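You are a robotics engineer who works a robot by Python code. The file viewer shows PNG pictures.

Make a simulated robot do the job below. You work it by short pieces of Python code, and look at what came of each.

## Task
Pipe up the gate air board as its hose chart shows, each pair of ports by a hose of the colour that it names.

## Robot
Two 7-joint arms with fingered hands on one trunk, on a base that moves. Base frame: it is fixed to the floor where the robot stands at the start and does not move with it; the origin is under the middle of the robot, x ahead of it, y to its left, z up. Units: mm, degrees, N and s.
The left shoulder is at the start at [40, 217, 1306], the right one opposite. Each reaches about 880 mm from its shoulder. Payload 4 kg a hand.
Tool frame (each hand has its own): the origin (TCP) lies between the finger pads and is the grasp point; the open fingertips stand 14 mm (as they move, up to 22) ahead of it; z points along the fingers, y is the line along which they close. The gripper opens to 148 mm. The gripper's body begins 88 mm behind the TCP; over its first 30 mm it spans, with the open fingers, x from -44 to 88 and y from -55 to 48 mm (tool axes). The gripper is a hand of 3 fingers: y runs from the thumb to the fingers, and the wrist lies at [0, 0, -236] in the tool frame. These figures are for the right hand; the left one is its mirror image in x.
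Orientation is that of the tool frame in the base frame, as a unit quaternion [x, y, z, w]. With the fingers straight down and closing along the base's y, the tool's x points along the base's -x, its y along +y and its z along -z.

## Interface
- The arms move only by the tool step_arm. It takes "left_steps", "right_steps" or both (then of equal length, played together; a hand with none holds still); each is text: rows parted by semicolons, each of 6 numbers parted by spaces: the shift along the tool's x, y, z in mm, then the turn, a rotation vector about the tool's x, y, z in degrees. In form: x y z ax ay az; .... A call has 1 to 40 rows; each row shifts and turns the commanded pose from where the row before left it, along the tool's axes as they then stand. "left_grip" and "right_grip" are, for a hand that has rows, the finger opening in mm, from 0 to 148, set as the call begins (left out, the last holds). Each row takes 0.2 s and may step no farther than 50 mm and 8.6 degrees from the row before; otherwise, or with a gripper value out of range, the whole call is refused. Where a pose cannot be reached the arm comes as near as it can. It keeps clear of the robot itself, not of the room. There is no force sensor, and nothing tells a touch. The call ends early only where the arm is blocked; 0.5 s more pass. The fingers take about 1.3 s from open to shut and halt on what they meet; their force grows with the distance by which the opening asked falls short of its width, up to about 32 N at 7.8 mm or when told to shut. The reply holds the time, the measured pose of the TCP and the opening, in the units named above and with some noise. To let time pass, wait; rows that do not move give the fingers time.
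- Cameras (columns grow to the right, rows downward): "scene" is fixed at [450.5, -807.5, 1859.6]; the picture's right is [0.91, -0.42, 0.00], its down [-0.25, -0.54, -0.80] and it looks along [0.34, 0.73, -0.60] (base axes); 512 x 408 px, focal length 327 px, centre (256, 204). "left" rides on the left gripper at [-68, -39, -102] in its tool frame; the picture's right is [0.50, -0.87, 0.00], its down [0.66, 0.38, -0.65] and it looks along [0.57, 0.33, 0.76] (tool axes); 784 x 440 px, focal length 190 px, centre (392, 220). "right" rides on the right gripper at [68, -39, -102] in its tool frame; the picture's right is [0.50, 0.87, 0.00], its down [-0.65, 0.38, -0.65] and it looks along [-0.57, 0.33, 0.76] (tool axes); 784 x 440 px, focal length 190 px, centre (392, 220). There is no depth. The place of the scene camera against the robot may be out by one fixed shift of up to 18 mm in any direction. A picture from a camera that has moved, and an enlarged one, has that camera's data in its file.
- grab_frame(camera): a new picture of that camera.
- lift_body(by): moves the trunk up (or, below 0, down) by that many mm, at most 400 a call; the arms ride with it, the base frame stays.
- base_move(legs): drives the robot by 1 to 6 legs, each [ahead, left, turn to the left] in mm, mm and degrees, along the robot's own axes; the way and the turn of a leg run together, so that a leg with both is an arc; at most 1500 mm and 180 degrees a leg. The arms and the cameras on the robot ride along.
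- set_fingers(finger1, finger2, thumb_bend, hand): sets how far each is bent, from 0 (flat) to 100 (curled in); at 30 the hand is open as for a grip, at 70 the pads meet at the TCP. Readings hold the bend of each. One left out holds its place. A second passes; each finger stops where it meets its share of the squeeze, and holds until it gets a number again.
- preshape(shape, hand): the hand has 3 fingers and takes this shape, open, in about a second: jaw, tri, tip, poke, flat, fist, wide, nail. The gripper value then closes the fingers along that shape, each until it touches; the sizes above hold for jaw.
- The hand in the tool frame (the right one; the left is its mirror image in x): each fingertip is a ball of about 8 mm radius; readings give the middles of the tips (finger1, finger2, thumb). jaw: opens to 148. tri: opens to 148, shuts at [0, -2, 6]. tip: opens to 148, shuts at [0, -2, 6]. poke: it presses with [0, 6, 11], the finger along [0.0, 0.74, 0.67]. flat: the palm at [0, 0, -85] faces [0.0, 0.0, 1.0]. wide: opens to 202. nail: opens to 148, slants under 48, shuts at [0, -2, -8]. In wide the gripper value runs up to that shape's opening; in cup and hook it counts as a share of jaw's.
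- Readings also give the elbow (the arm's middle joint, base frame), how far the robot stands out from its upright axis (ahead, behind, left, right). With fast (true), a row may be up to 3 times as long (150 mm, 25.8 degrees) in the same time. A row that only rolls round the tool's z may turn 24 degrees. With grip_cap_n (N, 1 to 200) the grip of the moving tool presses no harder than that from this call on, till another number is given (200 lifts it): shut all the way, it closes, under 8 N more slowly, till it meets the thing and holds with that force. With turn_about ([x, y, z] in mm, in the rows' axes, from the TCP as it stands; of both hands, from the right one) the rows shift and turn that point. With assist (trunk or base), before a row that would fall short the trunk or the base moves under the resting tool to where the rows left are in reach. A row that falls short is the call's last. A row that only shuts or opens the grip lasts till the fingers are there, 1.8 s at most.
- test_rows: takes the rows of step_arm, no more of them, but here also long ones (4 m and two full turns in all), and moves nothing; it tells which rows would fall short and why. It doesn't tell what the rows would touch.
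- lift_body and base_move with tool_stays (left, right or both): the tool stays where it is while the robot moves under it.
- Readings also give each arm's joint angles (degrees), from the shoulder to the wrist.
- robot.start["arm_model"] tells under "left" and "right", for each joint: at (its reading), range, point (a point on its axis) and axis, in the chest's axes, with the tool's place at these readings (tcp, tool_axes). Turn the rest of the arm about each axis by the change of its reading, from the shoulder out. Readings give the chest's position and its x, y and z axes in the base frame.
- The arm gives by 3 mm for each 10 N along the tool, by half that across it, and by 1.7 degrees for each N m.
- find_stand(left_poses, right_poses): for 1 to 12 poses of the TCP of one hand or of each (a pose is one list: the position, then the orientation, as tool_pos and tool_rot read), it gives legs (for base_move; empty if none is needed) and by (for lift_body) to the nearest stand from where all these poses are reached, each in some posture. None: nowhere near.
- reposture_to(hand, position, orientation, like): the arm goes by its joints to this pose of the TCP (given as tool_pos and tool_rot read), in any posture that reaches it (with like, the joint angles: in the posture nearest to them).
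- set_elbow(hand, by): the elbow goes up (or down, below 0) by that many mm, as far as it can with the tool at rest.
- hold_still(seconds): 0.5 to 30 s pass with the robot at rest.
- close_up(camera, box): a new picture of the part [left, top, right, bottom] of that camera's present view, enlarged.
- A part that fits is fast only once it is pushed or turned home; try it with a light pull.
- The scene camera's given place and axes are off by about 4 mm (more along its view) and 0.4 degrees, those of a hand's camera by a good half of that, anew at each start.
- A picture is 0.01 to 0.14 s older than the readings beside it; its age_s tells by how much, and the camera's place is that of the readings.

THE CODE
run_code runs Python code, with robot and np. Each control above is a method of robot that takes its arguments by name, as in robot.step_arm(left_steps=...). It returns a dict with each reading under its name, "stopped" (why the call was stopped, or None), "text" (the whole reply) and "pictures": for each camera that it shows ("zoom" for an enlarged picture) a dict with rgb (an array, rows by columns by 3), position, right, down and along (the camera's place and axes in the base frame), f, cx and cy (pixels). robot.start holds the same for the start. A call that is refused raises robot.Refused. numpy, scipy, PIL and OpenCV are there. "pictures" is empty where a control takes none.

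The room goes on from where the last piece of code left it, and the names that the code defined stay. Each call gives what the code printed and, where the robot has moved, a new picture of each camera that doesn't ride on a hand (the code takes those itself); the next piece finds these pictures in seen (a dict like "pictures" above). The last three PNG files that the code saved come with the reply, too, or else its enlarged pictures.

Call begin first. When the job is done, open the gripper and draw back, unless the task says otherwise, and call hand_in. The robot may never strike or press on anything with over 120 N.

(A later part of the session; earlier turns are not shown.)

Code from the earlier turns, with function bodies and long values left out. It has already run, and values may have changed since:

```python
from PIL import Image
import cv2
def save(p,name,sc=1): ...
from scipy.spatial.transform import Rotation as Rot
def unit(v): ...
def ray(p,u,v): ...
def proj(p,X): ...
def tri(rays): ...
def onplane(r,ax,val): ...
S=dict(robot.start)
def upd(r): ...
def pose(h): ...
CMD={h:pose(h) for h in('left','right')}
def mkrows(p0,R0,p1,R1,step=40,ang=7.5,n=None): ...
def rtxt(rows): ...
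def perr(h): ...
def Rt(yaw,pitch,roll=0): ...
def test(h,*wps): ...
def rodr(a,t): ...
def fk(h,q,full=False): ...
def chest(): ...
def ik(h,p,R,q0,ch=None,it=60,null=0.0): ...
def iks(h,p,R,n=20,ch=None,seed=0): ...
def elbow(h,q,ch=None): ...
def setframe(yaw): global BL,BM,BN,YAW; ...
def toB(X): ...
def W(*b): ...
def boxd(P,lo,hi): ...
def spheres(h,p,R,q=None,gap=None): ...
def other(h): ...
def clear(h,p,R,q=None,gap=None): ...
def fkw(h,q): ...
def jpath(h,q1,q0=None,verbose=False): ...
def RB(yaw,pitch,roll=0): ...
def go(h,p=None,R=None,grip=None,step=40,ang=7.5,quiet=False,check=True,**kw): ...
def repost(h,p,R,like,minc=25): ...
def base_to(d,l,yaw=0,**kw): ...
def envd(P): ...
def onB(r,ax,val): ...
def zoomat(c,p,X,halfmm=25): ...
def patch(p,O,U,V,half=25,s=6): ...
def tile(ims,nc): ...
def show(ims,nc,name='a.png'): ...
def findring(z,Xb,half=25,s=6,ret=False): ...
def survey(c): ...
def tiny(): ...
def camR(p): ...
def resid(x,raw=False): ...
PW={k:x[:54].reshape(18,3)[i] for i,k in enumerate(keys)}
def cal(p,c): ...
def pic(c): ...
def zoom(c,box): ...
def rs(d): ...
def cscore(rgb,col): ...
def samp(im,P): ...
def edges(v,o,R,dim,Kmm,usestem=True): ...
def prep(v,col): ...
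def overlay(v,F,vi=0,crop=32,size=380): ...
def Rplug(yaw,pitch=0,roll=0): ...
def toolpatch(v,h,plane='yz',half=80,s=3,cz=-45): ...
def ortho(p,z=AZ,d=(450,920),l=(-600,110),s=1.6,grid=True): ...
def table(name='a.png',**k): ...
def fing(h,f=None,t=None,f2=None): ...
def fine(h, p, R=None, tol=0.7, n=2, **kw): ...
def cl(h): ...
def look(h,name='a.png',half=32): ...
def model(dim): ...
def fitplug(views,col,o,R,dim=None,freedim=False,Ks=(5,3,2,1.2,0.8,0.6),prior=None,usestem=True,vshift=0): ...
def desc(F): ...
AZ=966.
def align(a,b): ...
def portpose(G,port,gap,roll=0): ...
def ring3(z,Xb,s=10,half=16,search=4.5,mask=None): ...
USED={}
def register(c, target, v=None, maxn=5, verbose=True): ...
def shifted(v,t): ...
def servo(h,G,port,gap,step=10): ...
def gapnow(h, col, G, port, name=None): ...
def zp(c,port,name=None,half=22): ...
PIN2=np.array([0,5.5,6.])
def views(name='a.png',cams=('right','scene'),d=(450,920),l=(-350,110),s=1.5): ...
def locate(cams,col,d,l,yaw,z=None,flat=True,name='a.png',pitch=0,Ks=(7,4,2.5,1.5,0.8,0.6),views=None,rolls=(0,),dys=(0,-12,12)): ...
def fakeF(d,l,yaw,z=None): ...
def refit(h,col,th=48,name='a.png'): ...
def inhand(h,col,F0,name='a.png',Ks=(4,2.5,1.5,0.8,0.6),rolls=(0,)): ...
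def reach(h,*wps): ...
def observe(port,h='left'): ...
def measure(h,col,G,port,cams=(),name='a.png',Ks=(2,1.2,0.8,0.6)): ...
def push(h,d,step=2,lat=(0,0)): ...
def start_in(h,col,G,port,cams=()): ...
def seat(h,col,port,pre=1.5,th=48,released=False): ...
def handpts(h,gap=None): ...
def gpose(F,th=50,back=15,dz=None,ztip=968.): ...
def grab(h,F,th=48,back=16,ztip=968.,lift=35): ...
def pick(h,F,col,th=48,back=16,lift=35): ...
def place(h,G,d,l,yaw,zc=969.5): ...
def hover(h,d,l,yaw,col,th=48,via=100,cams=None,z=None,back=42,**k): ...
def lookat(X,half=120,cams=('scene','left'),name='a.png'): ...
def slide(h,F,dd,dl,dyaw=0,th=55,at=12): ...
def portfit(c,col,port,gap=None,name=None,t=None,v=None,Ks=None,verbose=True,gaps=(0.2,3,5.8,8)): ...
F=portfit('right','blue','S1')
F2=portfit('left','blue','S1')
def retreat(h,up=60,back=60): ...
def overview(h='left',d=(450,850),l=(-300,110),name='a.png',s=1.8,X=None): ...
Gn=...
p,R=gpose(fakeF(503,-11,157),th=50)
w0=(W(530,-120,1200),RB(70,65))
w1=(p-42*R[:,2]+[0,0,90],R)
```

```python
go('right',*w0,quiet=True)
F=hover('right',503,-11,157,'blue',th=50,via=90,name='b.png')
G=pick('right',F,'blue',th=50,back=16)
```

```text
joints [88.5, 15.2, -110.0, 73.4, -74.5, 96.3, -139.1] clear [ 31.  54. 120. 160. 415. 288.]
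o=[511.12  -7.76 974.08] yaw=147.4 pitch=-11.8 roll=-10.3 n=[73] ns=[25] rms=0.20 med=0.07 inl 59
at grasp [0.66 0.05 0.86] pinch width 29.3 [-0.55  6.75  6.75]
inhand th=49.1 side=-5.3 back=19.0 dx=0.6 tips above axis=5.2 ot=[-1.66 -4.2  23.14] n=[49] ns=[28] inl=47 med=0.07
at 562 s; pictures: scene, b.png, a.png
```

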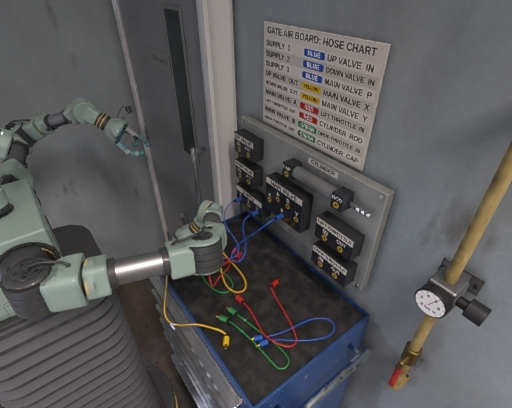

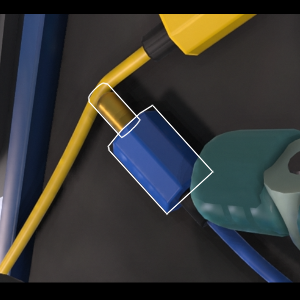

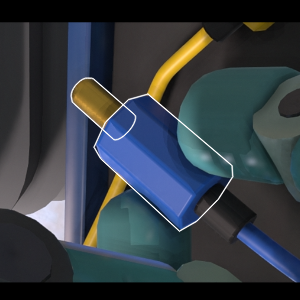

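```python
go('right',W(545,20,1110),RB(120,55),step=25,ang=6,quiet=True);go('right',W(630,40,1240),RB(55,52),step=25,ang=6,quiet=True)
go('right',*portpose(G,'UI',100),step=25,ang=6,quiet=True)
G=inhand('right','blue',G,name=None,rolls=(0,-12,12));go('right',*portpose(G,'UI',45),step=25,quiet=True)
observe('UI')
G=inhand('right','blue',G,name=None);G=measure('right','blue',G,'UI',cams=('left',));print(cl('right'),cl('left'),S['right_joint angles'])
```

```text
inhand th=59.5 side=-4.0 back=17.5 dx=-0.9 tips above axis=4.3 ot=[-2.69 -6.11 19.28] n=[62] ns=[33] inl=60 med=0.07
observer (-160, 190, 0) [109.3, 66.1, -94.3, 109.4, -85.4, 36.9, -32.1]
inhand th=62.2 side=-3.4 back=17.5 dx=-0.8 tips above axis=4.5 ot=[-2.42 -6.57 18.89] n=[55] ns=[33] inl=52 med=0.09
tip-port [-29.03  -1.12   2.77] (own [-28.52  -0.29   1.41]) yaw -0.8 up 2.5 th 61.9 n [55, 48] ns [34, 30] med 0.09 t [ 1.3  0.1 -0.4]
[361. 384.  48.  64. 562. 148.] [354. 377. 202. 100. 878. 148.] [124.4, -6.9, -117.7, 44.1, -94.7, 89.7, 24.6]
at 573 s; pictures: scene, a.png
```

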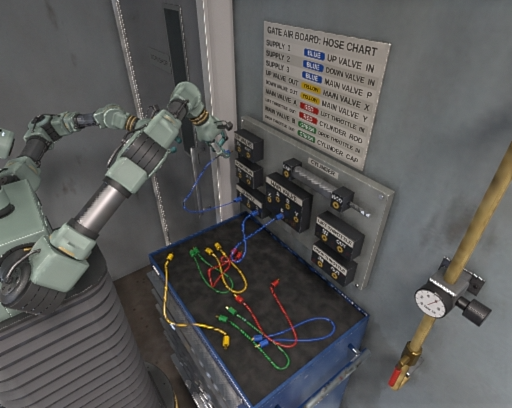

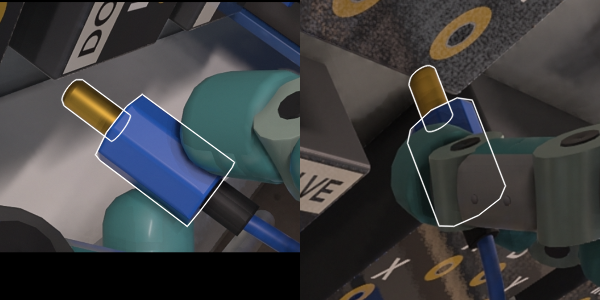

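```python
G=start_in('right','blue',G,'UI',('left',));print(cl('right'))
```

```text
Traceback (most recent call last):
  File "code96", line 1, in <module>
    G=start_in('right','blue',G,'UI',('left',));print(cl('right'))
  File "code53", line 23, in start_in
    servo(h,G,port,20);G=measure(h,col,G,port,cams,name=None)
    ~~~~~^^^^^^^^^^^^^
  File "code36", line 23, in servo
    return go(h,pn,Rn,step=step,quiet=True)
  File "code13", line 9, in go
    if 'every row is in reach' not in t: raise RuntimeError(t.split('\n')[0])
                                         ^^^^^^^^^^^^^^^^^^^^^^^^^^^^^^^^^^^^
RuntimeError: right hand would fall short: row 3 (row 3: the arm is stretched; short by 4.0 mm and 0.0 degrees; no clear posture reaches the last pose from here; it does with the base 100.0 mm ahead and 0.0 to the left; it does with the tool turned by [2.0, -15.0, 0.0] degrees about the base axes; with assist the robot looks for a place from which the rows are in reach)
at 573 s; pictures: scene
```

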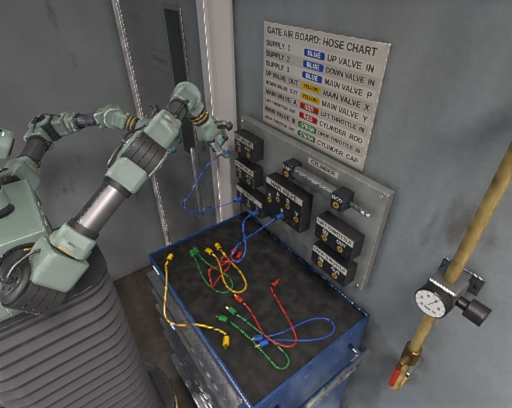

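```python
go('right',CMD['right'][0]-25*BN,quiet=True)
base_to(108,125,tool_stays='both');print(S['right_joint angles'],S['left_joint angles'],toB(pose('right')[0]))
G=inhand('right','blue',G,name=None);go('right',*portpose(G,'UI',45),step=25,quiet=True);G=measure('right','blue',G,'UI',cams=('left',),name=None)
print(test('right',portpose(G,'UI',-4)).split('\n')[0])
G=start_in('right','blue',G,'UI',('left',));print(cl('right'))
```

```text
base [105.37 121.27] 0.1525751881064057 None
[130.5, 15.4, -118.5, 72.8, -98.0, 83.5, 31.9] [109.4, 50.3, -94.8, 116.1, -121.5, 37.6, 10.7] [ 763.38   17.87 1338.1 ]
inhand th=68.1 side=-2.0 back=18.7 dx=-0.2 tips above axis=6.0 ot=[-1.37 -8.38 19.26] n=[59] ns=[33] inl=54 med=0.06
tip-port [-31.19  -1.87   3.33] (own [-30.55  -0.23   0.74]) yaw -0.0 up 0.3 th 68.2 n [56, 46] ns [35, 30] med 0.09 t [ 1.1  1.  -0.5]
right hand would fall short: row 1 (row 1: the arm is stretched; short by 18.0 mm and 0.0 degrees; no clear posture reaches the last pose from here; it does with the base 100.0 mm ahead and 0.0 to the left; it does with the tool turned by [5.0, -30.0, 0.0] degrees about the base axes; with assist the robot looks for a place from which the rows are in reach)
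tip-port [-4.84  0.19 -1.42] (own [-4.78  0.32 -1.79]) yaw -0.1 up 0.9 th 69.2 n [62, 42] ns [36, 22] med 0.08 t [0. 0. 0.]
tip-port [-3.33  0.49  0.37] (own [-3.    1.15  0.2 ]) yaw -0.4 up 1.3 th 69.7 n [41, 42] ns [29, 23] med 0.08 t [0. 0. 0.]
push 8.3 err [ 2.6 -0.3 -0.7]; push 5.5 err [-3.7 -0.5 -0.8]; 
[360. 383.   5.  39. 611. 168.]
at 587 s; pictures: scene, a.png
```

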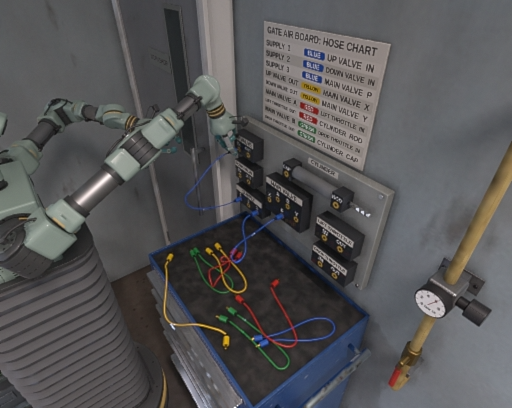

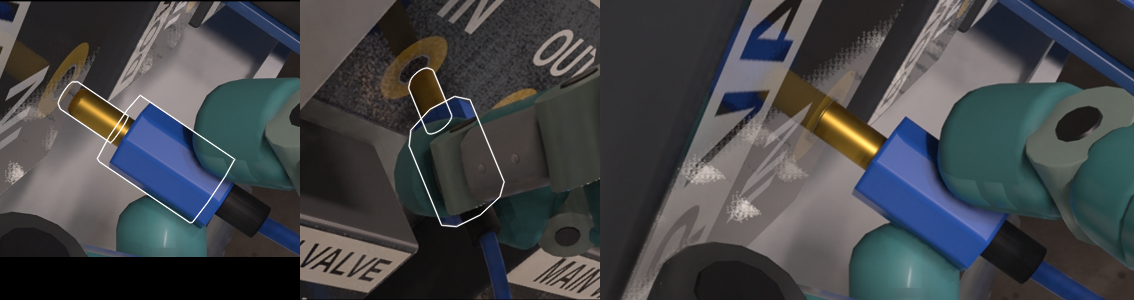

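```python
print(S['right_joint angles'],toB(perr('right')[0]),S['right_fingertips'],S['trunk travel left (down, up)'])
a=zoomat('left',pic('left'),PW['UI']-8*BN,18);b=zoomat('scene',pic('scene'),PW['UI']-8*BN,18);show([a['rgb'],b['rgb']],2)
```

```text
[117.2, -3.4, -120.7, 17.3, -92.0, 104.4, -12.4] [-3.71 -0.53 -0.79] [[12.4, 6.5, 6.3], [-14.0, 7.5, 7.2], [0.3, 27.9, -37.8]] [-476.0, 29.0]
at 587 s; pictures: a.png
```

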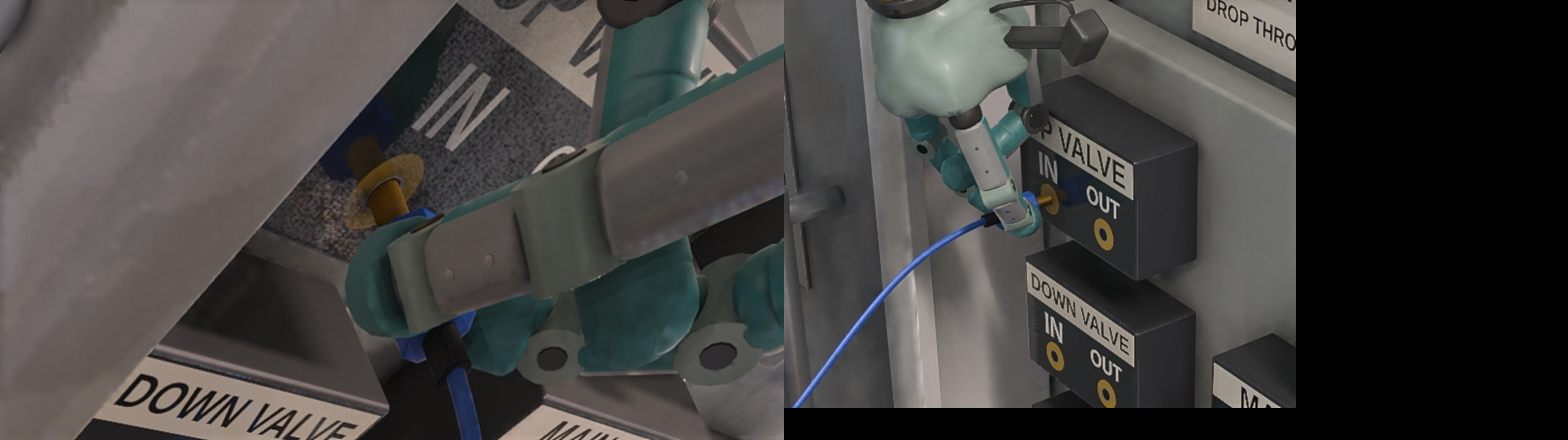

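```python
def swing(h,deg,pt=(0,8,7),n=None,fwd=0):
    p0,R0=CMD[h];c=p0+R0@np.array(pt,float);n=n or int(abs(deg)/1.5)+1;rows=[];p,R=p0,R0
    for i in range(1,n+1):
        Rn=R0@Rot.from_euler('x',deg*i/n,degrees=True).as_matrix();pn=c+fwd*BN*i/n-Rn@np.array(pt,float)
        rows+=mkrows(p,R,pn,Rn,n=1);p,R=pn,Rn
    r=upd(robot.step_arm(**{h+'_steps':rtxt(rows)}));CMD[h]=(p,R);print('swing',r['stopped'],toB(perr(h)[0]),'pitch',np.degrees(np.arcsin(-R[2,2])).round(1))
swing('right',9);ims=[zp('right','UI')['rgb']]
swing('right',10,fwd=1);ims+=[zp('right','UI')['rgb']];show(ims,2);print(S['right_joint angles'])
```

```text
swing None [-1.69 -0.28 -0.94] pitch 59.4
swing None [-3.45  0.12 -1.96] pitch 49.4
[127.8, 12.9, -122.5, 67.3, -99.0, 69.8, 35.2]
at 592 s; pictures: scene, a.png
```

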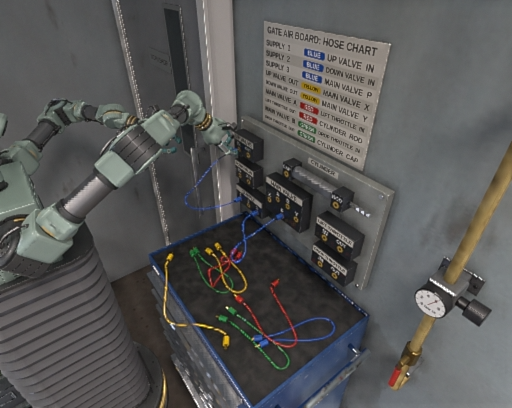

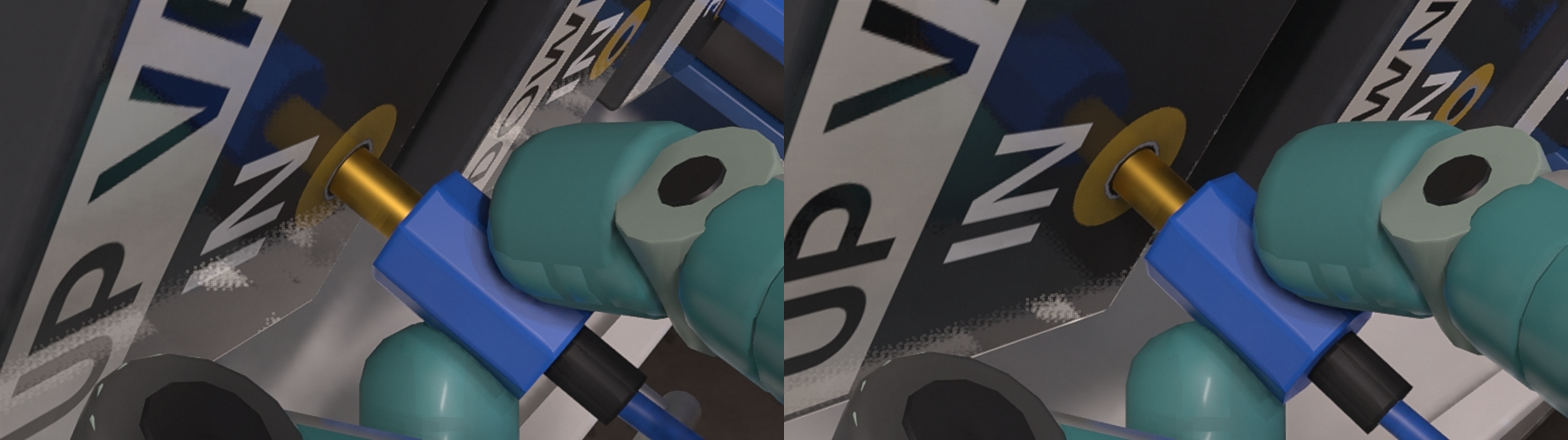

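```python
def freefit(h,col,port,gap,cams=('left',),name='a.png'):
    views=[]
    for c in (h,)+tuple(cams):
        v=pic(c);t=register(c,port,v,verbose=True)[0];views.append(prep(shifted(zoomat(c,v,PW[port]-(gap+6)*BN,25),t),col))
    o=PW[port]-gap*BN
    Fs=[fitplug(views,col,o,Rplug(0,0,r),Ks=(3,2,1,0.6),vshift=1.5 if cams else 0,prior=lambda o2,R2:toB(o2+gap*R2[:,0]-PW[port])[1:]*0.3) for r in (0,22)]
    F=max([F for F in Fs if F],key=lambda F:F['inl']);a=toB(F['R'][:,0]);b=toB(F['o']-PW[port])
    print('front',b,'at face',b+a*(-b[0]/a[0]),'yaw/up',np.degrees(a[1:]),F['n'],F['inl']);show([overlay(v,F,i,size=340,crop=26) for i,v in enumerate(views)],2,name);return F
F=freefit('right','blue','UI',11)
```

```text
right shift [1.09 0.66 0.25] ['UI', 'UO']
left shift [ 2.3  -1.29 -1.15] ['UI', 'UO', 'DI', 'DO', 'S2']
front [-10.44   0.31  -1.25] at face [ 0.    0.12 -0.41] yaw/up [-1.04  4.62] [36, 18] 41
at 592 s; pictures: a.png
```

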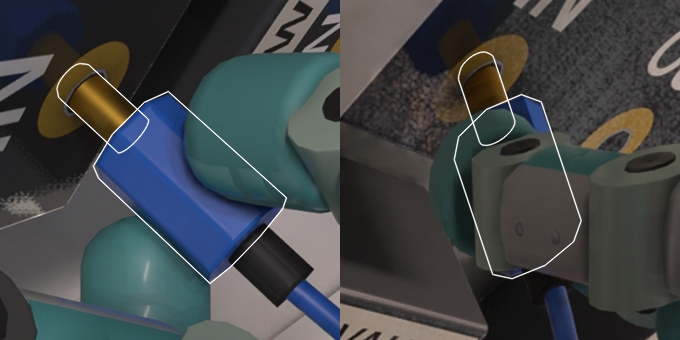

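```python
push('right',-1,lat=(-0.5,2.8));push('right',4);print()
F=freefit('right','blue','UI',7)
```

```text
push -1.0 err [-1.9 -0.8 -1.2]; push 4.0 err [-3.7 -0.1 -1.3]; 
right shift [-0.46  0.22  1.12] ['UI', 'UO']
left shift [ 1.01 -1.03 -2.48] ['UI', 'UO', 'DI', 'DO', 'S2']
front [-7.41  0.03 -0.5 ] at face [ 0.   -0.02 -0.47] yaw/up [-0.41  0.19] [33, 26] 48
at 593 s; pictures: scene, a.png
```

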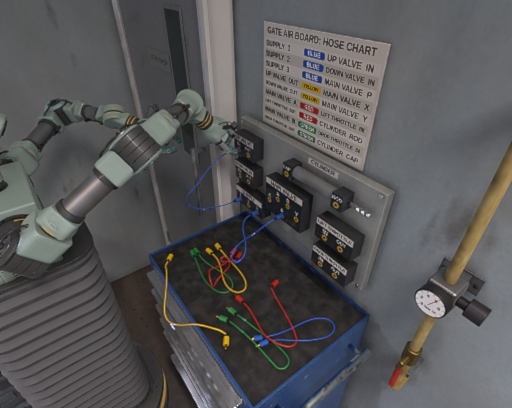

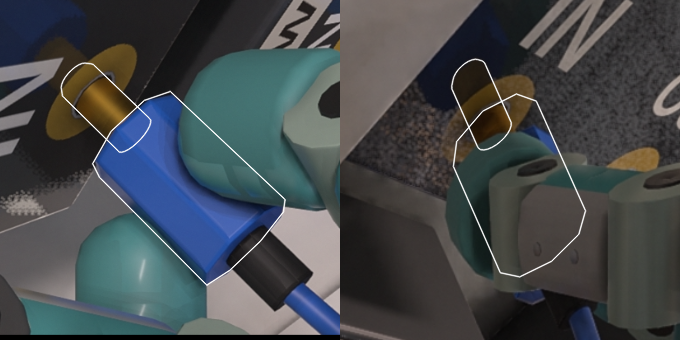

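```python
def seat(h,col,port,pre=1.5,th=48,released=False,roll=0):
    ims=[]
    if not released:
        if pre: push(h,pre)
        r=upd(robot.set_fingers(hand=h,finger1=61,finger2=61))
    R=rodr(BN,np.radians(roll))@RB(0,th);p=PW[port]-(6.5+35)*BN-R@PIN2
    if not released: go(h,CMD[h][0]-10*BN,step=10,quiet=True)
    go(h,p,R,step=8,quiet=True)
    F=portfit(h,col,port);ims.append(F['im'])
    if F['gap'] is None or F['gap']>9.5 or F['inl']<15:
        show(ims,1);raise RuntimeError('plug not at seal')
    p=PW[port]-(F['gap']+34.5)*BN-R@PIN2-F['t']-[0,0,0.5];go(h,p-perr(h)[0],R,quiet=True)
    upd(robot.set_fingers(hand=h,finger1=69,finger2=69));g=F['gap'];e0=toB(perr(h)[0])[0]
    for d in (10,3,2.5,2,2,2,2):
        e=push(h,d,step=2.5);F=portfit(h,col,port,verbose=False,gaps=(0.2,2.5,5.2))
        if F['gap'] is not None: g=F['gap']
        print(f'gap {g:.1f} ({F.get("inl")})',end=' | ')
        if g<0.8 or e[0]-e0<-8: break
    ims.append(F['im'])
    if g<0.8 and e[0]-e0>-4.5: push(h,1.5)
    print();go(h,CMD[h][0]-9*BN,step=5,quiet=True,check=False);upd(robot.set_fingers(hand=h,finger1=61,finger2=61))
    go(h,CMD[h][0]-6*BN+10*(rodr(BN,np.radians(roll))@[0,0,1]),quiet=True,step=6)
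    F=portfit(h,col,port,gaps=(0.2,2.5,5.2));ims.append(F['im']);show(ims,3)
    if F['gap'] is not None and F['gap']<0.9: USED[port]=col;print(port,'SEATED')
    else: print(port,'NOT SEATED')
    return F
F=seat('right','blue','UI',pre=2)
```

```text
push 2.0 err [-2.9  1.  -1.3]; UI right front-port [-9.02  0.   -1.5 ] yaw/up [-1.31  6.8 ] n [62] inl 56 t [0.66 1.34 0.6 ]
push 10.0 err [-4.2  0.3 -1. ]; gap 6.6 (40) | push 3.0 err [-4.5  0.2  0.1]; gap 4.9 (40) | push 2.5 err [-7.1  0.9 -0.5]; gap 4.9 (38) | push 2.0 err [-8.2 -0.8 -0.7]; gap 0.3 (40) | push 1.5 err [-9.5 -0.8 -0.5]; 
UI right front-port [ 0.47  0.13 -0.71] yaw/up [-0.39  1.01] n [60] inl 50 t [-0.11  1.21 -0.05]
UI SEATED
at 608 s; pictures: scene, a.png
```

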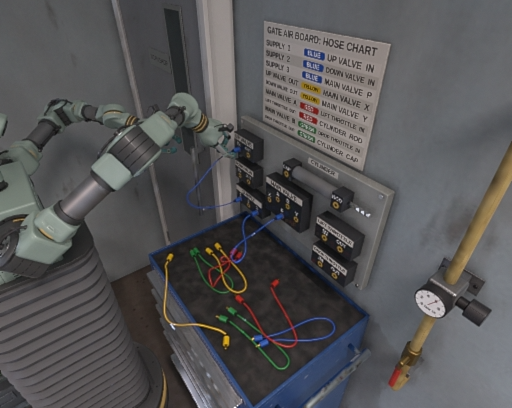

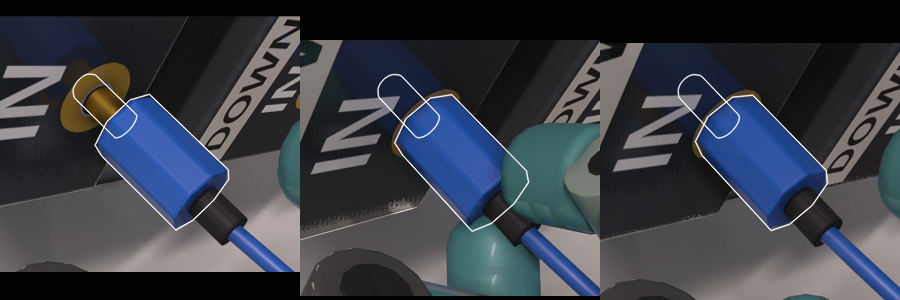

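```python
retreat('right',up=50,back=60);go('right',W(640,-120,1420),RB(0,45),quiet=True);go('right',W(560,-120,1350),RB(0,50),quiet=True)
go('left',W(600,330,1400),RB(-30,35,10),quiet=True);go('left',W(530,480,1330),RB(-20,45,0),quiet=True)
base_to(100,-280)
go('right',W(560,-380,1230),RB(0,70,-20),quiet=True)
overview('right',d=(450,850),l=(-600,-240),s=2.2);print(S['right_joint angles'],S['left_joint angles'],toB(pose('left')[0]))
```

```text
base [ 103.55 -276.13] 0.1525751881064057 None
[132.2, 29.0, -113.9, 120.9, -102.8, 82.8, 42.4] [136.1, 84.2, -95.4, 126.5, -108.8, 93.6, -1.6] [ 521.86   82.72 1329.5 ]
at 621 s; pictures: scene, a.png
```

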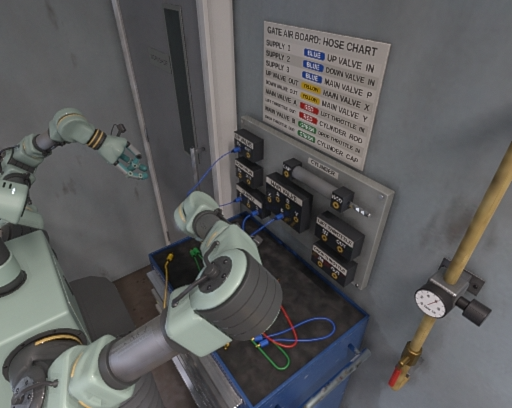

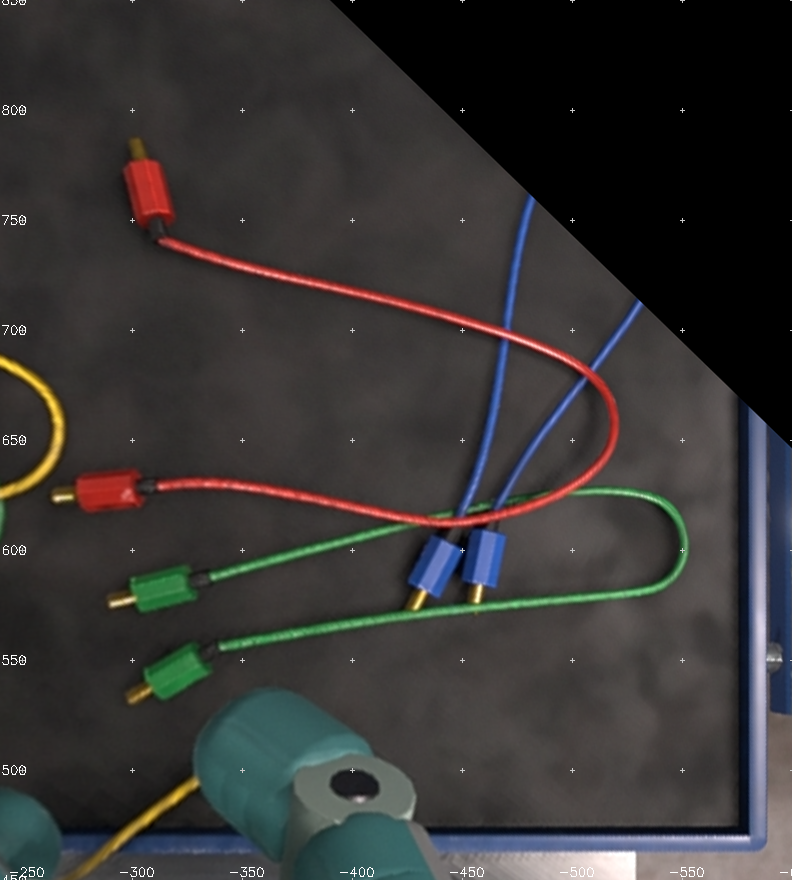

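```python
def slide(h,F,dd,dl,dyaw=0,th=55,at=12,flip=False):
    upd(robot.set_fingers(hand=h,finger1=69,finger2=69))
    a=F['R'][:,0];R=Rt(np.degrees(np.arctan2(a[1],a[0]))+180*flip,th);c=F['o']-at*a;c[2]=988
    p=c-R@np.array([0,5,6.]);go(h,p+[0,0,15],R,step=15,quiet=True);e=perr(h)[0];go(h,p-e,R,quiet=True,step=8);e0=perr(h)[0][2]
    for i in range(6):
        go(h,CMD[h][0]-[0,0,2],quiet=True);e=perr(h)[0][2]-e0
        if e>2.4: break
    pm,Rm=pose(h);print('slide contact',e.round(1),[toB(pm+Rm@t).round(1) for t in S[h+'_fingertips'][:2]])
    Rn=rodr([0,0,1],np.radians(dyaw))@CMD[h][1]
    go(h,CMD[h][0]+W(dd,dl,0)+(CMD[h][1]-Rn)@np.array([0,5,6.]),Rn,step=6,ang=3,quiet=True)
    go(h,CMD[h][0]+[0,0,14],step=10,quiet=True);upd(robot.set_fingers(hand=h,finger1=61,finger2=61))
go('right',W(565,-420,1040),RB(-28,75),quiet=True);print(S['right_joint angles'])
F=locate(['right'],'blue',580,-433,150,name='b.png')
if F['rms']<0.16:
    slide('right',F,-28,38,-30,th=75,flip=True)
    go('right',CMD['right'][0]+W(-15,0,35),quiet=True);overview('right',d=(480,680),l=(-520,-300),s=3)
```

```text
[108.1, 28.4, -121.8, 120.8, -125.5, 82.3, 98.0]
o=[ 580.61 -431.46  965.24] yaw=151.8 pitch=3.2 roll=8.6 n=[83] ns=[22] rms=0.12 med=0.06 inl 69
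slide contact 4.1 [array([ 586.5, -445.7,  983. ]), array([ 595.9, -428.9,  983.2])]
at 638 s; pictures: scene, b.png, a.png
```

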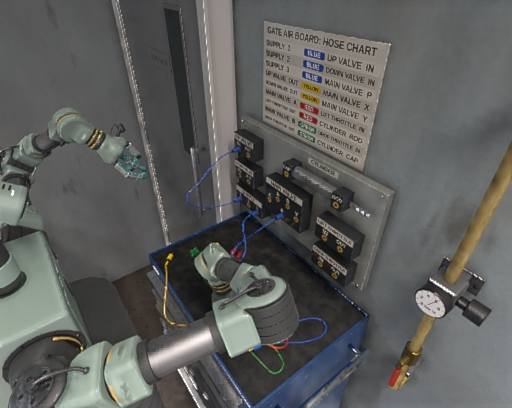

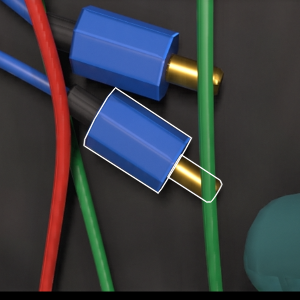

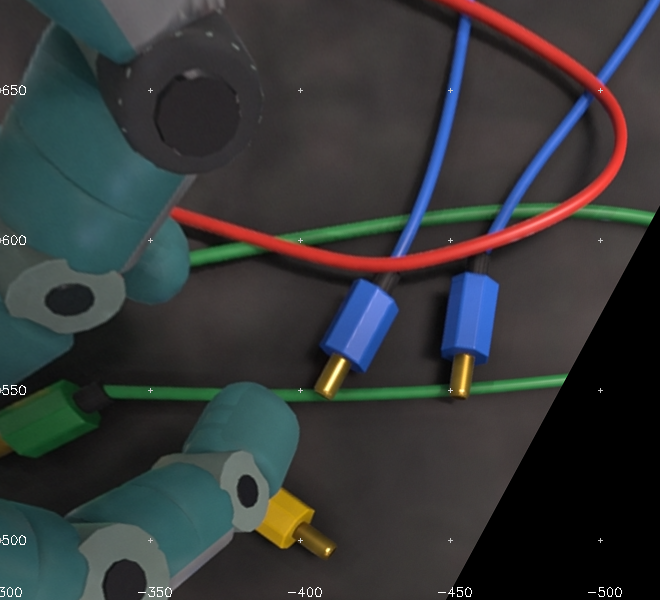

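```python
go('right',W(540,-380,1200),RB(20,70),quiet=True)
base_to(100,-470)
for th in (44,48,52):
    p,R=gpose(fakeF(560,-415,150),th=th)
    print(th,test('right',(W(540,-480,1180),RB(80,65)),(p-42*R[:,2]+[0,0,70],R),(p,R)).split('\n')[0])
print(cl('right'),cl('left'),S['stands out'])
```

```text
base [  99.07 -470.06] -0.0474248118935936 None
44 every row is in reach
48 every row is in reach
52 every row is in reach
[223. 246. 293. 310. 213. 400.] [349. 372. 316. 326. 610. 400.] [481.0, 276.0, 648.0, 474.0]
at 644 s; pictures: scene
```

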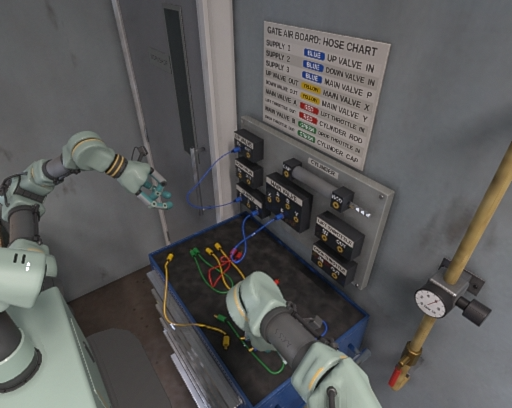

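```python
go('right',W(540,-480,1180),RB(80,65),quiet=True)
F=hover('right',560,-415,150,'blue',th=44,via=70,name='b.png')
if F['rms']<0.15: G=pick('right',F,'blue',th=44,back=15)
```

```text
joints [83.0, -0.6, -109.2, 34.2, -76.5, 117.3, -159.3] clear [ 33.  56.  55.  96. 112. 349.]
o=[ 560.32 -411.6   965.98] yaw=152.1 pitch=1.1 roll=4.5 n=[72] ns=[26] rms=0.10 med=0.04 inl 61
at grasp [ 1.95  1.68 10.86] pinch width 12.7 [-2.65 -0.7   3.95]
Traceback (most recent call last):
  File "code106", line 3, in <module>
    if F['rms']<0.15: G=pick('right',F,'blue',th=44,back=15)
                        ~~~~^^^^^^^^^^^^^^^^^^^^^^^^^^^^^^^^
  File "code60", line 9, in pick
    grab(h,F,th,back,lift=lift);return refit(h,col,th)
    ~~~~^^^^^^^^^^^^^^^^^^^^^^^
  File "code60", line 6, in grab
    if w<21: raise RuntimeError('pinch missed')
             ^^^^^^^^^^^^^^^^^^^^^^^^^^^^^^^^^^
RuntimeError: pinch missed
at 655 s; pictures: scene, b.png
```

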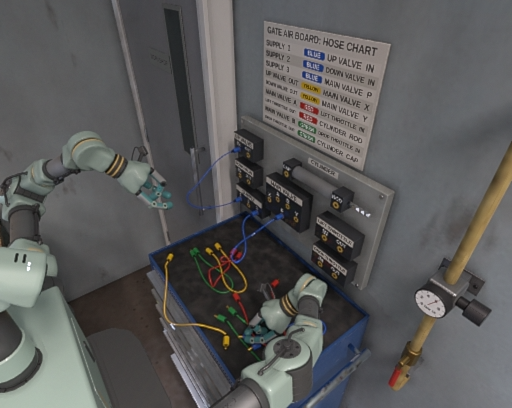

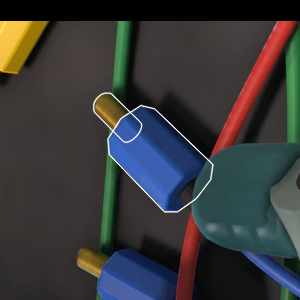

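```python
print(S['right_joint angles'],S['right_fingertips'],toB(perr('right')[0]),toB(perr('right')[1]),cl('right'))
a=look('right',half=45);b=zoomat('scene',pic('scene'),W(575,-430,975),45);show([a['rgb'],b['rgb']],2)
print(test('right',(CMD['right'][0]+[0,0,0.5],CMD['right'][1])))
```

```text
[80.3, -0.5, -107.6, 40.4, -76.3, 110.4, -153.4] [[2.7, -2.2, 0.9], [-8.0, 0.8, 7.0], [0.6, 28.8, -39.2]] [ 0.56 -0.83  3.26] [ 0.18 -0.03 -0.23] [ 12.  35.  77. 118. 142. 340.]
every row is in reach
right fingertips at the last pose, as now bent (base frame): [[647.0, -282.0, 984.0], [640.0, -292.0, 978.0], [694.0, -299.0, 989.0]]
at 655 s; pictures: scene, a.png
```

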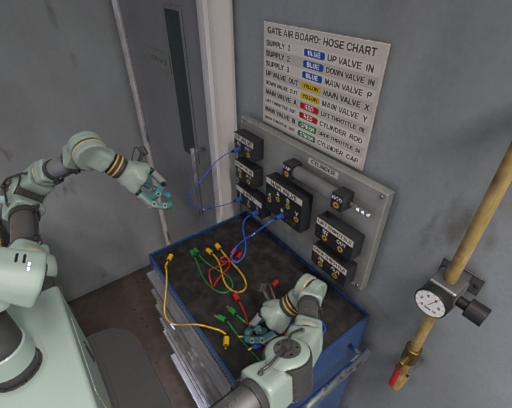

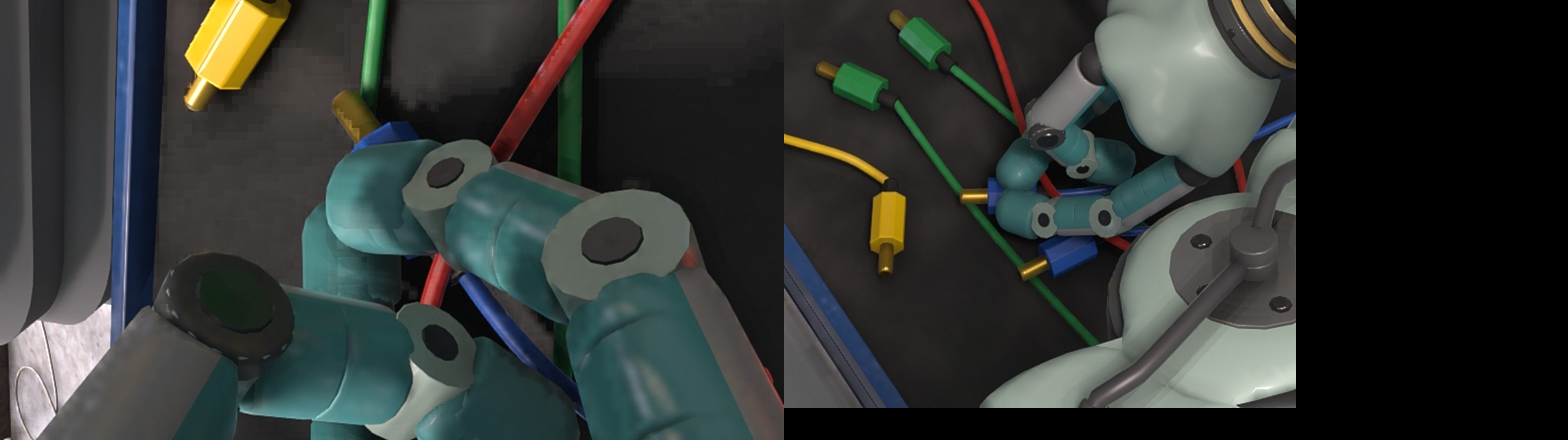

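```python
fing('right',61);go('right',CMD['right'][0]+[0,0,90],quiet=True);go('right',W(540,-480,1180),RB(80,65),quiet=True)
go('right',W(550,-450,1100),RB(0,75),quiet=True);go('right',W(550,-445,1040),RB(-5,75),quiet=True)
F=locate(['right'],'blue',560,-454,175,name='b.png')
if F['rms']<0.16:
    slide('right',F,-8,-48,0,th=75,flip=True)
    go('right',CMD['right'][0]+W(-15,30,50),quiet=True);overview('right',d=(480,680),l=(-560,-340),s=2.4)
```

```text
fingers [60.0, 58.0, 100.0] [[24.5, 9.1, 6.6], [-25.2, 15.0, 6.1], [-0.9, 29.0, -37.8]] 
Traceback (most recent call last):
  File "code108", line 3, in <module>
    F=locate(['right'],'blue',560,-454,175,name='b.png')
  File "code48", line 13, in locate
    show([v['rgb'] for v in views],2,name or 'a.png');raise RuntimeError('no plug fit')
                                                      ^^^^^^^^^^^^^^^^^^^^^^^^^^^^^^^^^
RuntimeError: no plug fit
at 666 s; pictures: scene, b.png
```

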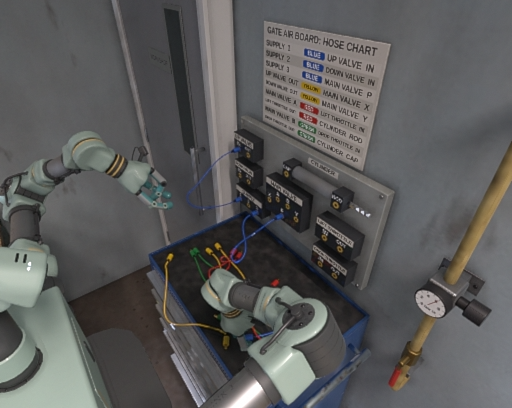

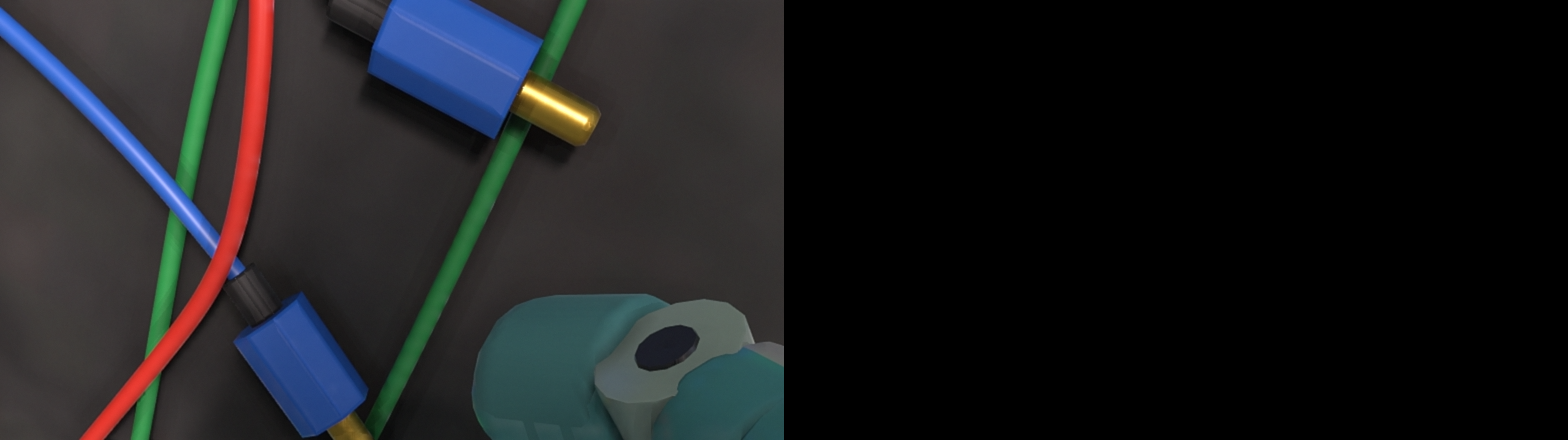

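```python
def grab(h,F,th=48,back=16,ztip=968.,lift=35):
    p,R=gpose(F,th=th,back=back,ztip=ztip)
    go(h,p-11*R[:,2],R,step=15,quiet=True);e=perr(h)[0];e[2]=min(e[2],0)*0+np.clip(e[2],-1,1.5)
    go(h,p-e*0.7,R,step=6,quiet=True);d=toB(pose(h)[0]-p);print('at grasp',d,end=' ')
    if d[2]>4.5:
        go(h,CMD[h][0]+[0,0,20],quiet=True);look(h,'a.png',45);raise RuntimeError('held up')
    upd(robot.set_fingers(hand=h,finger1=75,finger2=75));t=np.array(S[h+'_fingertips'][:2]);w=np.linalg.norm(t[0]-t[1]);print('pinch width',w.round(1),t.mean(0))
    if w<21: raise RuntimeError('pinch missed')
    go(h,CMD[h][0]+[0,0,lift],step=12,quiet=True)
fing('right',61);go('right',W(550,-450,1120),RB(10,75),quiet=True);go('right',W(540,-480,1180),RB(80,65),quiet=True)
F=hover('right',560,-412,150,'blue',th=46,via=70,name='b.png')
if F['rms']<0.15: G=pick('right',F,'blue',th=46,back=15)
```

```text
fingers [61.0, 61.0, 100.0] [[21.3, 11.4, 6.0], [-20.7, 12.3, 5.9], [-0.9, 29.0, -37.8]] 
joints [83.8, 0.6, -108.5, 39.0, -75.8, 112.7, -154.0] clear [ 33.  56.  63. 104. 121. 342.]
o=[ 561.45 -412.3   966.91] yaw=151.5 pitch=1.9 roll=-6.9 n=[79] ns=[28] rms=0.10 med=0.03 inl 72
at grasp [-1.12  0.97  2.41] pinch width 25.6 [-0.2   3.55  5.8 ]
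inhand th=49.5 side=3.7 back=20.5 dx=-0.0 tips above axis=7.1 ot=[ 1.08 -7.43 24.52] n=[59] ns=[30] inl=58 med=0.04
at 681 s; pictures: scene, b.png, a.png
```

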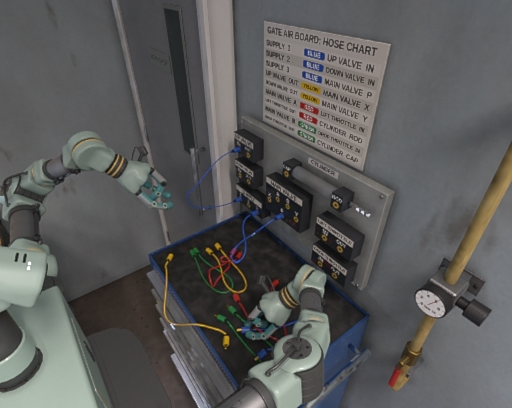

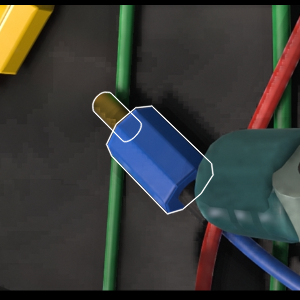

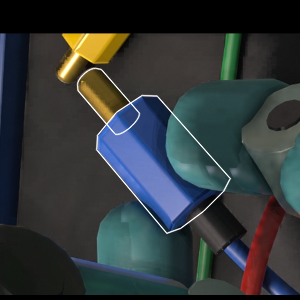

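```python
wps=[(W(520,-410,1120),RB(125,50)),(W(530,-430,1280),RB(70,42)),(W(560,-450,1420),RB(25,32)),(W(575,-460,1560),RB(5,25))]
print(test('right',*wps).split('\n')[0]);print([clear('right',*w).min().round() for w in wps])
for w in wps[:3]: go('right',*w,step=30,ang=7,quiet=True)
a=lookat((600,-470,1000),cams=('left',),name=None)
go('right',*wps[3],step=25,ang=7,quiet=True)
b=lookat((600,-470,1020),cams=('left',),name=None);show(a+b,2)
G=inhand('right','blue',G,name=None,rolls=(0,-12,12))
```

```text
every row is in reach
[np.float64(146.0), np.float64(254.0), np.float64(273.0), np.float64(287.0)]
inhand th=56.4 side=0.7 back=20.0 dx=-0.8 tips above axis=11.7 ot=[-1.53 -6.74 25.41] n=[55] ns=[28] inl=52 med=0.06
at 692 s; pictures: scene, a.png
```

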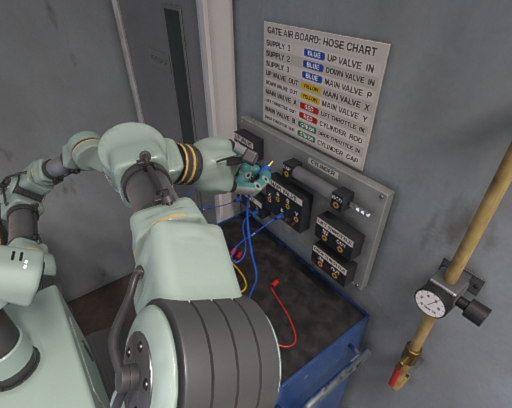

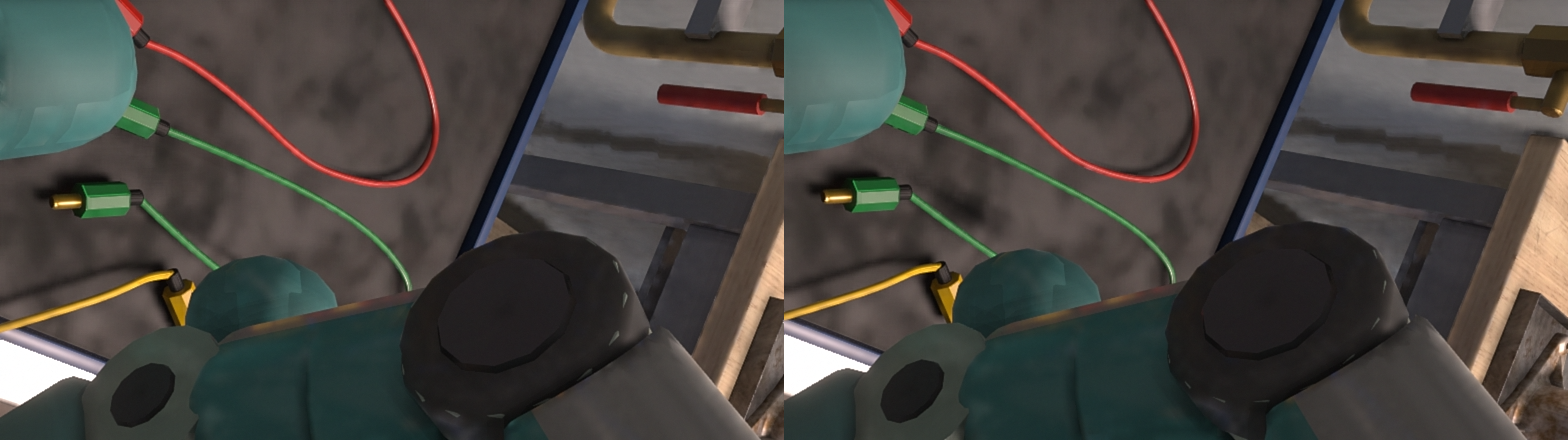

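```python
t=np.array(S['right_fingertips'][:2]);print(t,np.linalg.norm(t[0]-t[1]))
p,R=pose('right');show([G['im'],zoomat('scene',pic('scene'),p,25)['rgb']],2)
```

```text
[[ 10.6   2.6   4.8]
 [-12.6   4.4   4.4]] 23.273160507331188
at 695 s; pictures: a.png
```

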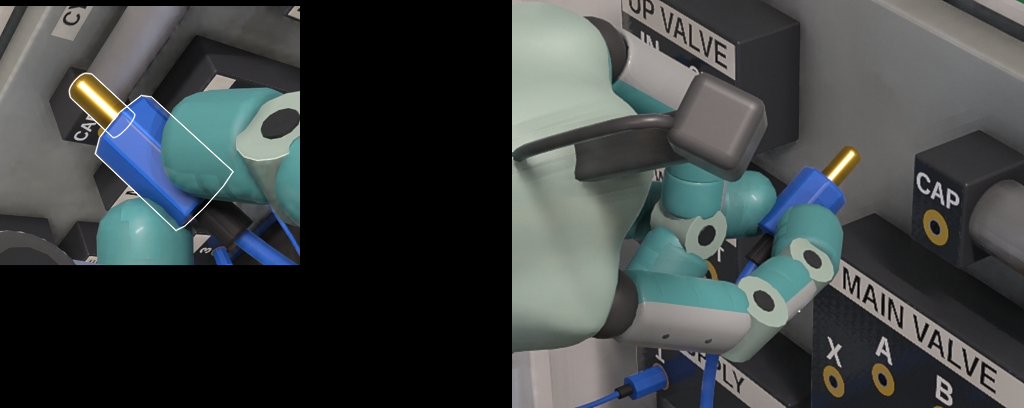

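```python
for w in [(W(575,-490,1490),RB(0,28)),(W(660,-500,1330),RB(0,40)),(W(760,-480,1100),RB(0,52))]: go('right',*w,step=35,ang=7,quiet=True)
G=inhand('right','blue',G,name=None,rolls=(0,-12,12))
place('right',G,800,-460,0)
F=hover('right',800,-460,0,'blue',th=42,via=0,name='b.png')
```

```text
inhand th=55.5 side=1.0 back=21.6 dx=-0.6 tips above axis=12.4 ot=[-1.25 -7.3  27.1 ] n=[60] ns=[32] inl=58 med=0.03
joints [94.8, 5.0, -123.3, 88.7, -160.2, 73.7, 90.6] clear [ 32.  55. 101. 131. 156. 304.]
Traceback (most recent call last):
  File "code112", line 4, in <module>
    F=hover('right',800,-460,0,'blue',th=42,via=0,name='b.png')
  File "code79", line 5, in hover
    return locate(cams or [h],col,d,l,yaw,z=z,**k)
  File "code48", line 13, in locate
    show([v['rgb'] for v in views],2,name or 'a.png');raise RuntimeError('no plug fit')
                                                      ^^^^^^^^^^^^^^^^^^^^^^^^^^^^^^^^^
RuntimeError: no plug fit
at 713 s; pictures: scene, b.png
```

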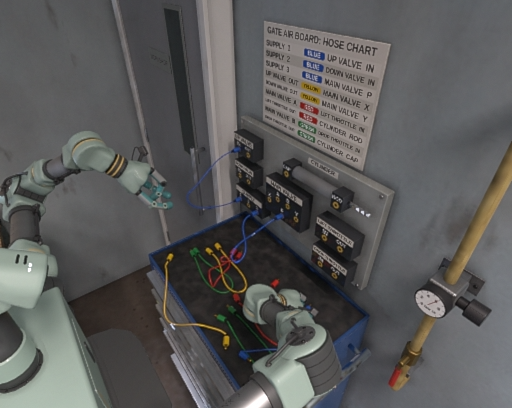

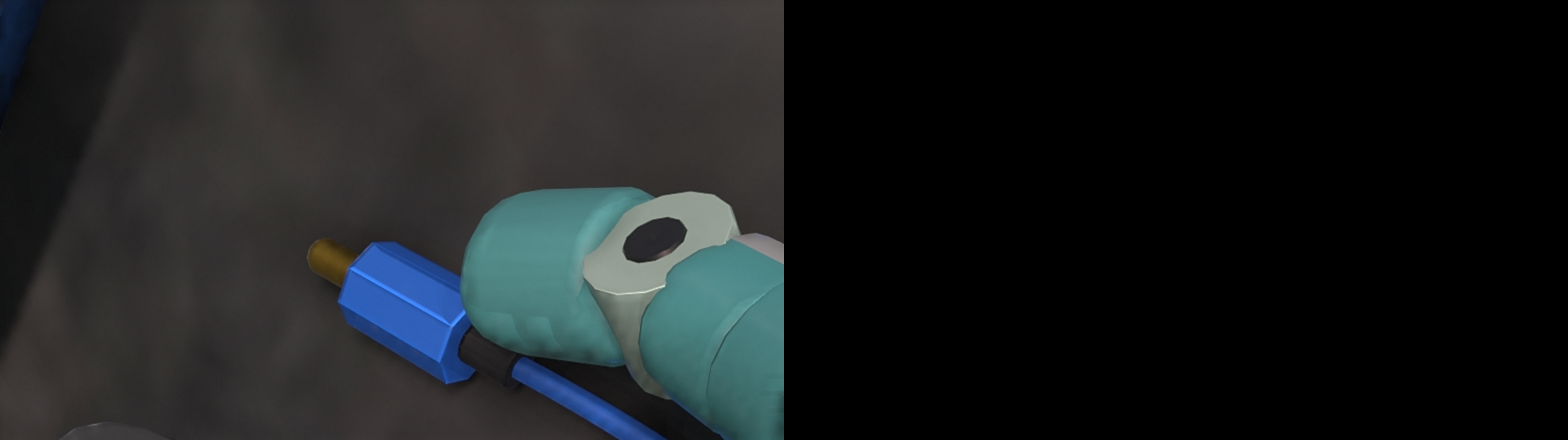

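```python
def coarse(v,col,d,l,yaw,half=55,z=None):
    s=3;im=ortho(v,z=(AZ if z is None else z)+1,d=(d-half,d+half),l=(l-half,l+half),s=s,grid=False)
    sc=cscore(im,col);m=(sc>(0.42 if col=='yellow' else 0.25)).astype(np.uint8)
    mo=cv2.morphologyEx(m,cv2.MORPH_OPEN,cv2.getStructuringElement(cv2.MORPH_ELLIPSE,(33,33)))
    n,lab,st,cen=cv2.connectedComponentsWithStats(mo);a=np.radians(yaw);g=np.array([half+12*np.sin(a),half+12*np.cos(a)])*s
    c=[(np.linalg.norm(cen[i]-g),i) for i in range(1,n) if st[i,4]>120*s*s]
    if not c: return None
    i=min(c)[1];c=cen[i];br=(cscore(im,'brass')>0.35)&(cv2.dilate(mo,np.ones((5,5)))==0)&(cscore(im,'red')<0.4)
    yy,xx=np.nonzero(br);r=np.hypot(xx-c[0],yy-c[1])/s;k=(r>13)&(r<26);an=np.degrees(np.arctan2(-(xx[k]-c[0]),-(yy[k]-c[1])));an=(an-yaw+180)%360-180;an=an[np.abs(an)<75]
    if len(an)>80: yaw=yaw+np.median(an)
    a=np.radians(yaw);return d+half-(c[1]+.5)/s+12*np.cos(a),l+half-(c[0]+.5)/s+12*np.sin(a),yaw
def find(h,col,d,l,yaw,name='a.png',z=None):
    v=pic(h);zz=zoomat(h,v,W(d,l,AZ),60);c=coarse(zz if zz is not None else v,col,d,l,yaw,z=z);print('coarse',None if c is None else np.round(c,1))
    Fs=[]
    for g in ([c] if c else [])+[(d,l,yaw)]:
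        try: F=locate([h],col,*g,z=z,name=None);Fs.append(F)
        except RuntimeError: continue
        if F['rms']<0.12 and F['inl']>60: break
    if not Fs: save(zz,name or 'a.png');raise RuntimeError('no plug fit')
    F=max(Fs,key=lambda F:F['inl'])
    if name: show([F['im']],1,name)
    return F
def plugBY(F): b=toB(F['o']);a=toB(F['R'][:,0]);return b[0],b[1],np.degrees(np.arctan2(a[1],a[0]))
def hover(h,d,l,yaw,col,th=48,via=100,z=None,back=42,name='a.png'):
    for it in range(2):
        p,R=gpose(fakeF(d,l,yaw),th=th);ph=p-back*R[:,2]
        if via and it==0: go(h,ph+[0,0,via],R,quiet=True)
        go(h,ph,R,quiet=True);F=find(h,col,d,l,yaw,name=name,z=z);n=plugBY(F);dy=(n[2]-yaw+180)%360-180
        if np.hypot(n[0]-d,n[1]-l)<8 and abs(dy)<12 and F['rms']<0.15: break
        d,l,yaw=n[0],n[1],yaw+dy
    print('joints',S[h+'_joint angles'],'clear',cl(h));return F
F=hover('right',797,-442,15,'blue',th=42,via=0,name='b.png')
if F['rms']<0.15:
    grab('right',F,th=42,back=15,ztip=967);G=refit('right','blue',42)
```

```text
coarse [ 793.6 -446.9   16. ]
o=[ 787.95 -448.49  965.57] yaw=18.7 pitch=1.3 roll=0.4 n=[70] ns=[26] rms=0.05 med=0.03 inl 68
coarse [ 789.3 -448.5   17.2]
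o=[ 787.43 -448.35  965.2 ] yaw=18.9 pitch=1.7 roll=-2.6 n=[82] ns=[26] rms=0.06 med=0.03 inl 80
joints [95.3, 13.8, -123.5, 95.1, -162.8, 56.2, 84.8] clear [ 33.  56. 108. 132. 134. 357.]
at grasp [0.63 0.33 2.72] pinch width 23.8 [-0.5   2.1   5.25]
Traceback (most recent call last):
  File "code113", line 34, in <module>
    grab('right',F,th=42,back=15,ztip=967);G=refit('right','blue',42)
                                             ~~~~~^^^^^^^^^^^^^^^^^^^
  File "code51", line 11, in refit
    return inhand(h,col,G0,rolls=(0,-12,12),name=name)
  File "code51", line 18, in inhand
    save(views[0],name or 'a.png');raise RuntimeError('no in-hand fit')
                                   ^^^^^^^^^^^^^^^^^^^^^^^^^^^^^^^^^^^^
RuntimeError: no in-hand fit
at 720 s; pictures: scene, b.png, a.png
```

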